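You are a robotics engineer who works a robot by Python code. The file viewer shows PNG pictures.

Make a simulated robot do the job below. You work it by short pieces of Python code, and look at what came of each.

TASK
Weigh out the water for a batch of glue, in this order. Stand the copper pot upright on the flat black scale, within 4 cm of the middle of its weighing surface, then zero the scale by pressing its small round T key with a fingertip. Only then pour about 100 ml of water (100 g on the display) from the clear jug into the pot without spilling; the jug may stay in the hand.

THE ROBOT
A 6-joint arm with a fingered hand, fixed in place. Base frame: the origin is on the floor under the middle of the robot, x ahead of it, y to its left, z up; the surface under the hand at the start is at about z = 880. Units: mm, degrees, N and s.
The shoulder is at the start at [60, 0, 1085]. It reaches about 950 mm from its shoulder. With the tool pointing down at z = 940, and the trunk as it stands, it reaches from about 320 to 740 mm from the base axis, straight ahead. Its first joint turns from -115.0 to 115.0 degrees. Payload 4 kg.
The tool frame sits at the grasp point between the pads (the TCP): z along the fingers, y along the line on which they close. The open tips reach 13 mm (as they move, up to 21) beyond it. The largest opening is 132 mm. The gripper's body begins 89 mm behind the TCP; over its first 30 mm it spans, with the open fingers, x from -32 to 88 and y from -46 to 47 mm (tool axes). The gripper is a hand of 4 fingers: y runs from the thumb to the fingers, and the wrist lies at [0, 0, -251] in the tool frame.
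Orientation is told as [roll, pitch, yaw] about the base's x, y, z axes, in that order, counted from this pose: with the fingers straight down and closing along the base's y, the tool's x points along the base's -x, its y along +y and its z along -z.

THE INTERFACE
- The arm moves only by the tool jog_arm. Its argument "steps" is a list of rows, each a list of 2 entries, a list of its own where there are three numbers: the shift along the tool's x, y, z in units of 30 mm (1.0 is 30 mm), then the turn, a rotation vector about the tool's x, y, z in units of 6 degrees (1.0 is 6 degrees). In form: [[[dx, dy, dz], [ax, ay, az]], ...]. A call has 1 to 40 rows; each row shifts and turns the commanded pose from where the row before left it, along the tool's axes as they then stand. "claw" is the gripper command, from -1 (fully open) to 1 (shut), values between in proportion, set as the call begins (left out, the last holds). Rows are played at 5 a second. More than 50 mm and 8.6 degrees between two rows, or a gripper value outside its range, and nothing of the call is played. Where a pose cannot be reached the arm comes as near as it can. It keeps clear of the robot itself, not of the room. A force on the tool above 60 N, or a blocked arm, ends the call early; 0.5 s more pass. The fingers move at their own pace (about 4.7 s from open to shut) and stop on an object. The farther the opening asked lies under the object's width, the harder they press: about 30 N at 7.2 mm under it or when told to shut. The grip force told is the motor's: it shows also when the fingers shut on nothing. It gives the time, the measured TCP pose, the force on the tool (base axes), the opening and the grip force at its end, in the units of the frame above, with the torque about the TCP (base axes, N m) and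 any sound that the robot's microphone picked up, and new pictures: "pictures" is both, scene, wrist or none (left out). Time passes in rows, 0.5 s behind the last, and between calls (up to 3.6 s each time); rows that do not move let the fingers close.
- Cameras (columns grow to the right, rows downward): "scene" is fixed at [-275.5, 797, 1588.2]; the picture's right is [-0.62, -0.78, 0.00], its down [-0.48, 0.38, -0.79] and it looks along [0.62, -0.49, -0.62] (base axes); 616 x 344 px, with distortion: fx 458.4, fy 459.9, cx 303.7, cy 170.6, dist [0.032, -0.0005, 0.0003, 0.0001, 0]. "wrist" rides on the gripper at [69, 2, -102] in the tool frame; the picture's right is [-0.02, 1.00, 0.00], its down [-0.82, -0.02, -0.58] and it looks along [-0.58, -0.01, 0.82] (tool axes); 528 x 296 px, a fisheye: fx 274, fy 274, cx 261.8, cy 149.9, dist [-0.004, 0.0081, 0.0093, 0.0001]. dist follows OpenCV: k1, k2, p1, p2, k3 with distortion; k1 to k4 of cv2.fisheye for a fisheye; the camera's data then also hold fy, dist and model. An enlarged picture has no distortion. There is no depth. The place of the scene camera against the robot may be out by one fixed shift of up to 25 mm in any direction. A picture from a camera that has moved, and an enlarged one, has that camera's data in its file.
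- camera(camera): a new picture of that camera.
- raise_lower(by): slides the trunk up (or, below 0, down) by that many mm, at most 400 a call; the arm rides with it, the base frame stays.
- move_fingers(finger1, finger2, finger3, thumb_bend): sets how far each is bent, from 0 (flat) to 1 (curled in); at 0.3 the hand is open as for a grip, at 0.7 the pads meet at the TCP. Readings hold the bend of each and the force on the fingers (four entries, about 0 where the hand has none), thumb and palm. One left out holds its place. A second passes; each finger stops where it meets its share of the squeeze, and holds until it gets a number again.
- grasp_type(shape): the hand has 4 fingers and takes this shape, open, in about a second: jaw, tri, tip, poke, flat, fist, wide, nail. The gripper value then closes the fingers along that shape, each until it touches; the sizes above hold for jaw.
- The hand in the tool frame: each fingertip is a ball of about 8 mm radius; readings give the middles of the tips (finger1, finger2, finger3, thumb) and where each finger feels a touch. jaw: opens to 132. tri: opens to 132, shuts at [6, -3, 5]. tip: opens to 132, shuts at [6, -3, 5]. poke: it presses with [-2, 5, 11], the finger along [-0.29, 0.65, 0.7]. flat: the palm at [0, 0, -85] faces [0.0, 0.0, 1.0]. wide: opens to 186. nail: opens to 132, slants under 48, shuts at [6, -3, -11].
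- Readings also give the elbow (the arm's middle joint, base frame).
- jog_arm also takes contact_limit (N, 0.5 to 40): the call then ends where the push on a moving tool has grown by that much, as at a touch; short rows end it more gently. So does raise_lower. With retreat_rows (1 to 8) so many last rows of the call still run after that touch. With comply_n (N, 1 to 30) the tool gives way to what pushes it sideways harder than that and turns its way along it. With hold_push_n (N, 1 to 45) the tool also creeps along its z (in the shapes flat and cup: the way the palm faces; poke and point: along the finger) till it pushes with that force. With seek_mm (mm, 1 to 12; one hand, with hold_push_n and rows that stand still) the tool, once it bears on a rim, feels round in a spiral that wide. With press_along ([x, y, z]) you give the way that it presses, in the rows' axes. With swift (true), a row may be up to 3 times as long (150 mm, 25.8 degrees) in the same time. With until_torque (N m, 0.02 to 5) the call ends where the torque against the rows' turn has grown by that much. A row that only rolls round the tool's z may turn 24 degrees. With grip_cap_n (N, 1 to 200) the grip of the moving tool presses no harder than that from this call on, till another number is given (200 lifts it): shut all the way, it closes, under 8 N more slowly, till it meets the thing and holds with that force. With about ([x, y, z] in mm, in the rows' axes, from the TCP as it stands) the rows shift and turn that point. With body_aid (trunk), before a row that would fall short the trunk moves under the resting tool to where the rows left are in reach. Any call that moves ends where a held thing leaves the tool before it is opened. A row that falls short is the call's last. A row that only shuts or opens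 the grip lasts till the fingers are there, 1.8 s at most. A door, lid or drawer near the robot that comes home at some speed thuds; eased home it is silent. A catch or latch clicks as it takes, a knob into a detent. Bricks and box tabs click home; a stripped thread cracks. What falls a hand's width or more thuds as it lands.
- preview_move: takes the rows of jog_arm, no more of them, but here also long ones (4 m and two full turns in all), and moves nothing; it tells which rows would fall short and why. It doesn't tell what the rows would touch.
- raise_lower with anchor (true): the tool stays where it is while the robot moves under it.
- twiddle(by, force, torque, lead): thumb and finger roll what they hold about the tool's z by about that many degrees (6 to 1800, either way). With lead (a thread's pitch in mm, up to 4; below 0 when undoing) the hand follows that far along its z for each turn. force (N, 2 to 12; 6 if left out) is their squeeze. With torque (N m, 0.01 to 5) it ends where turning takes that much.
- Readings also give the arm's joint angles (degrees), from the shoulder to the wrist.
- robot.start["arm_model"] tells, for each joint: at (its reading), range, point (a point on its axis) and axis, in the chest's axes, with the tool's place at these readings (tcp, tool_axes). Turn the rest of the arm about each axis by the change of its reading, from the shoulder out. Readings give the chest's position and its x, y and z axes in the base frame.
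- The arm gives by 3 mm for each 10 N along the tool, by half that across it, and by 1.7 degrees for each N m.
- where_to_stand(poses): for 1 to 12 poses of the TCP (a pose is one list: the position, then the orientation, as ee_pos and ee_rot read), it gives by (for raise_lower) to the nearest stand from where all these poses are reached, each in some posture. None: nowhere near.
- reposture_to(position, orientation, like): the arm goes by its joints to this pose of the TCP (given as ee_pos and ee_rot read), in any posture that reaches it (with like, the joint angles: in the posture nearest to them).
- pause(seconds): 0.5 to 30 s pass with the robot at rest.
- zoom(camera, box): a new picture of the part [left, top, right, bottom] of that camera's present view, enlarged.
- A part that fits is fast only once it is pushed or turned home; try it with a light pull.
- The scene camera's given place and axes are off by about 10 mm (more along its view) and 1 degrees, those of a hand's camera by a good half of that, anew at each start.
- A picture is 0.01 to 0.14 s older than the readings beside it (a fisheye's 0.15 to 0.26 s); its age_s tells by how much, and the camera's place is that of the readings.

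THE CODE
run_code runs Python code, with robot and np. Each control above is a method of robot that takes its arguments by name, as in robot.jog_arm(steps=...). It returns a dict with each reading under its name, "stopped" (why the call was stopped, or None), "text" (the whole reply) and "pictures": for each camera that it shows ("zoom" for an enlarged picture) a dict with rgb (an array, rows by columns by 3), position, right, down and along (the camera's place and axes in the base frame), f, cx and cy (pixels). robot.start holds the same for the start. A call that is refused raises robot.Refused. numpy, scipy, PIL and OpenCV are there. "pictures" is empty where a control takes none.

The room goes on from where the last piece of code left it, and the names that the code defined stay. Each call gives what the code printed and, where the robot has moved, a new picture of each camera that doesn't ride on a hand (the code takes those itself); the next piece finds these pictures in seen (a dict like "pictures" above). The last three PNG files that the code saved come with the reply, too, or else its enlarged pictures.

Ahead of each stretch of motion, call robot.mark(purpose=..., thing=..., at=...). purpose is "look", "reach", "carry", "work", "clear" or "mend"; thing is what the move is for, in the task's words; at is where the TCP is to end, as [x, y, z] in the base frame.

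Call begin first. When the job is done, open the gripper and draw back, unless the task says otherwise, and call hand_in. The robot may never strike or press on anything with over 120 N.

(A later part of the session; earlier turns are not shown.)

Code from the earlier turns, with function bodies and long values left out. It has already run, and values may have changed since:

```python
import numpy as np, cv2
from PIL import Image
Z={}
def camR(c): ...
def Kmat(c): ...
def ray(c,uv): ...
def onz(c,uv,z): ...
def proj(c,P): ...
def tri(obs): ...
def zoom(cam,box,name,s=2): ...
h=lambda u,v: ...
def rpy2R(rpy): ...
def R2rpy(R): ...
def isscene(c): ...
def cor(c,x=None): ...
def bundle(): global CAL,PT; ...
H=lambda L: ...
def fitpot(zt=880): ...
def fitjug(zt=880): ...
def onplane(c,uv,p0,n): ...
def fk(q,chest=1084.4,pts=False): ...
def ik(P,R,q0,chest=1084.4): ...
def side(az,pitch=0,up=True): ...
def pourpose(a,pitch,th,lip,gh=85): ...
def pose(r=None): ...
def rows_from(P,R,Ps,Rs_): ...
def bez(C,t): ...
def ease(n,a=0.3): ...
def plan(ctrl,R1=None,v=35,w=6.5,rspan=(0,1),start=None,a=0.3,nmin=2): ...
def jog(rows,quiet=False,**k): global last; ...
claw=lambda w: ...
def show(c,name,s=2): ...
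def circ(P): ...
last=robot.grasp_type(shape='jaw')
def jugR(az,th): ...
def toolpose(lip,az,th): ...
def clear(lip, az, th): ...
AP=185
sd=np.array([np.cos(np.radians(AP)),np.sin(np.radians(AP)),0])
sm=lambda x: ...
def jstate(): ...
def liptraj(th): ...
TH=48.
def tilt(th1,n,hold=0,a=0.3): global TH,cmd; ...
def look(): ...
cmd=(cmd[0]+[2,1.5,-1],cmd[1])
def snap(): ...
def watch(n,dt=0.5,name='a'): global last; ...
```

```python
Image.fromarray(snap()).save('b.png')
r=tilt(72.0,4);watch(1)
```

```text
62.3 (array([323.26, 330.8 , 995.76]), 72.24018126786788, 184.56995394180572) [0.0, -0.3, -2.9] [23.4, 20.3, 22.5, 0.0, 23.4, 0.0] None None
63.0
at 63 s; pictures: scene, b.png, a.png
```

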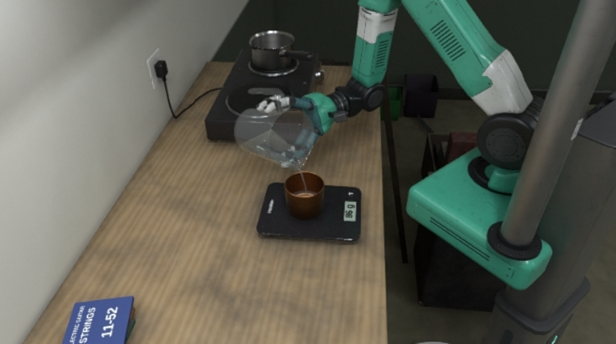

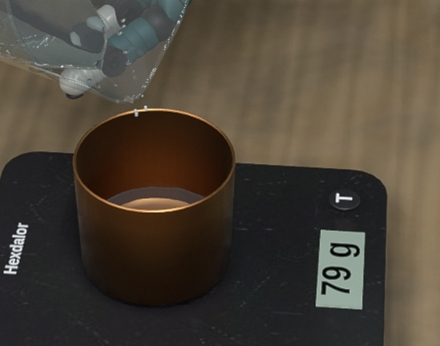

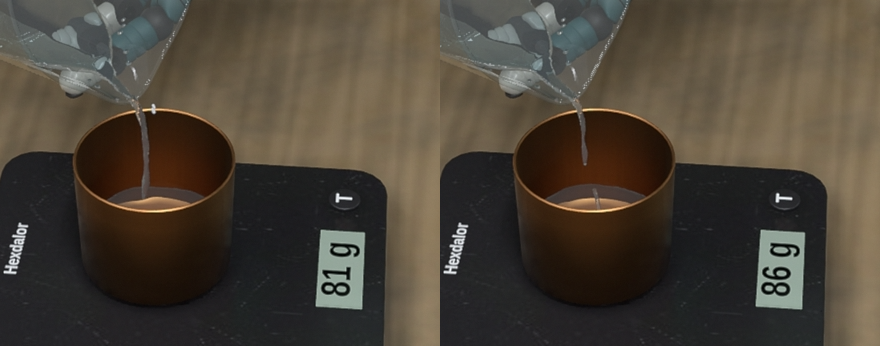

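```python
Image.fromarray(snap()).save('b.png')
```

```text
at 67 s; pictures: b.png
```

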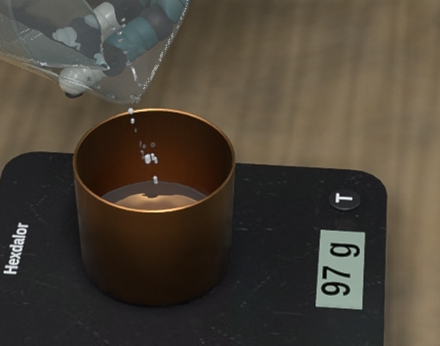

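```python
Image.fromarray(snap()).save('b.png')
n=20;ths=TH*(1-ease(n,0.35))
T=[toolpose(liptraj(t)+sm((50-t)/50)*(-sd*50+[0,10,30]),AP,t) for t in ths]
robot.mark(purpose='clear',thing='clear jug',at=T[-1][0].tolist())
rows=rows_from(*cmd,[t[0] for t in T],[t[1] for t in T])
r=jog(rows,pictures='wrist');cmd=T[-1];TH=0
show(r['pictures']['wrist'],'a');Z['end']=zoom('scene',[245,160,375,250],'c')
```

```text
time: 74.8
ee_pos: [478.0, 346.3, 1041.2]
ee_rot: [0.0, 79.8, -83.3]
ft_force: [0.9, -0.6, -2.4]
ft_torque: [0.04, 0.01, 0.0]
opening: 113.4
finger_force: 25.2
shape: jaw
bend: [0.38, 0.39, 0.37, 0.34]
finger forces: [24.2, 21.1, 22.2, 0.0, 23.0, 0.1]
fingertips: [[18.1, 60.6, 5.8], [-18.3, 59.4, 8.4], [-17.8, -62.3, 5.6], [18.4, -68.2, 6.7]]
touch: [[19.8, 56.5, 4.3], [-17.7, 54.9, 5.0], [-18.6, -57.7, 7.8], [19.6, -63.2, 2.6]]
joint angles: [-12.6, 43.6, 0.0, 111.1, -89.0, -78.2, 115.7]
elbow: [346.5, 64.8, 1340.8]
joints allow a turn about the tool's z of: [50.0, -280.0]
trunk travel left (down, up): [-792.0, 198.0]
chest position: [-0.7, -0.9, 1084.4]
chest axes: [[1.0, 0.0, -0.0001], [0.0, 1.0, 0.0], [0.0001, 0.0, 1.0]]
at 75 s; pictures: scene, b.png, a.png, c.png
```

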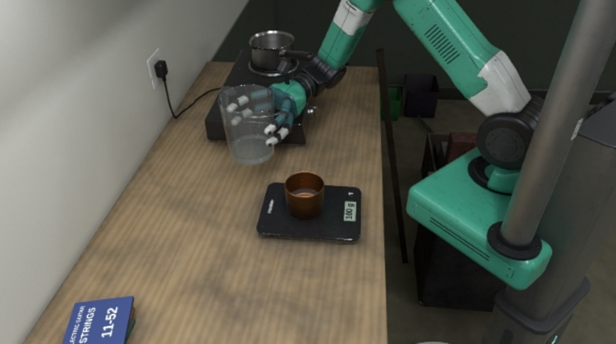

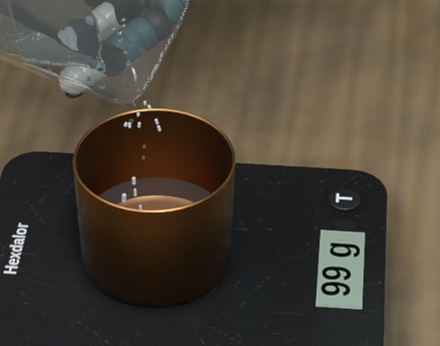

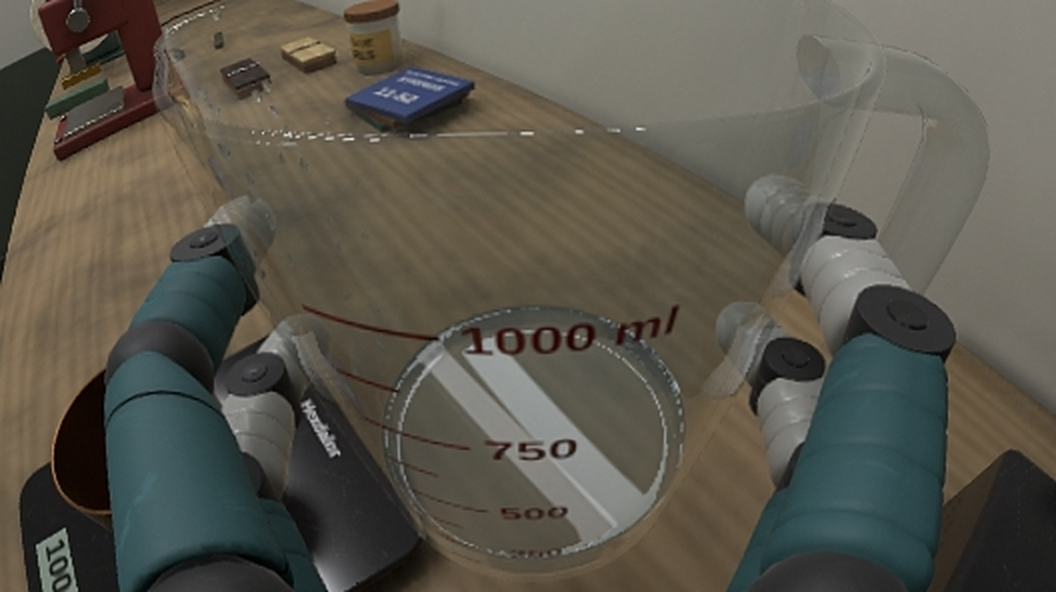

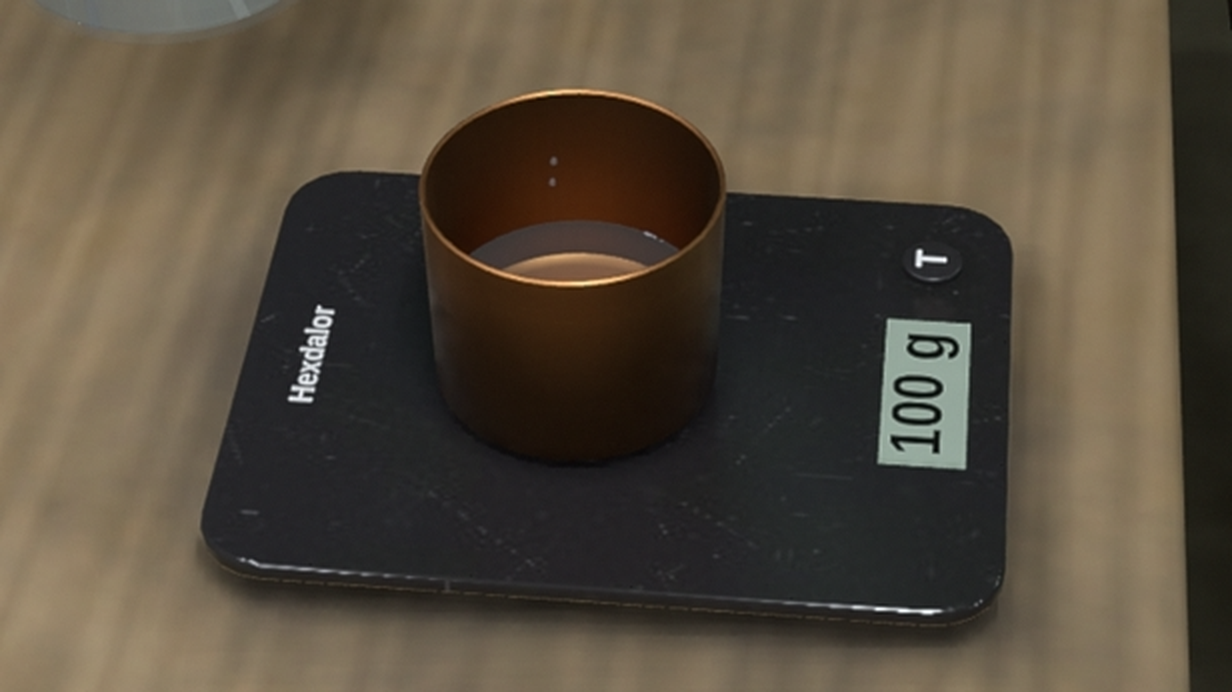

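Request:
hand_in()

```text
Handed in.
```

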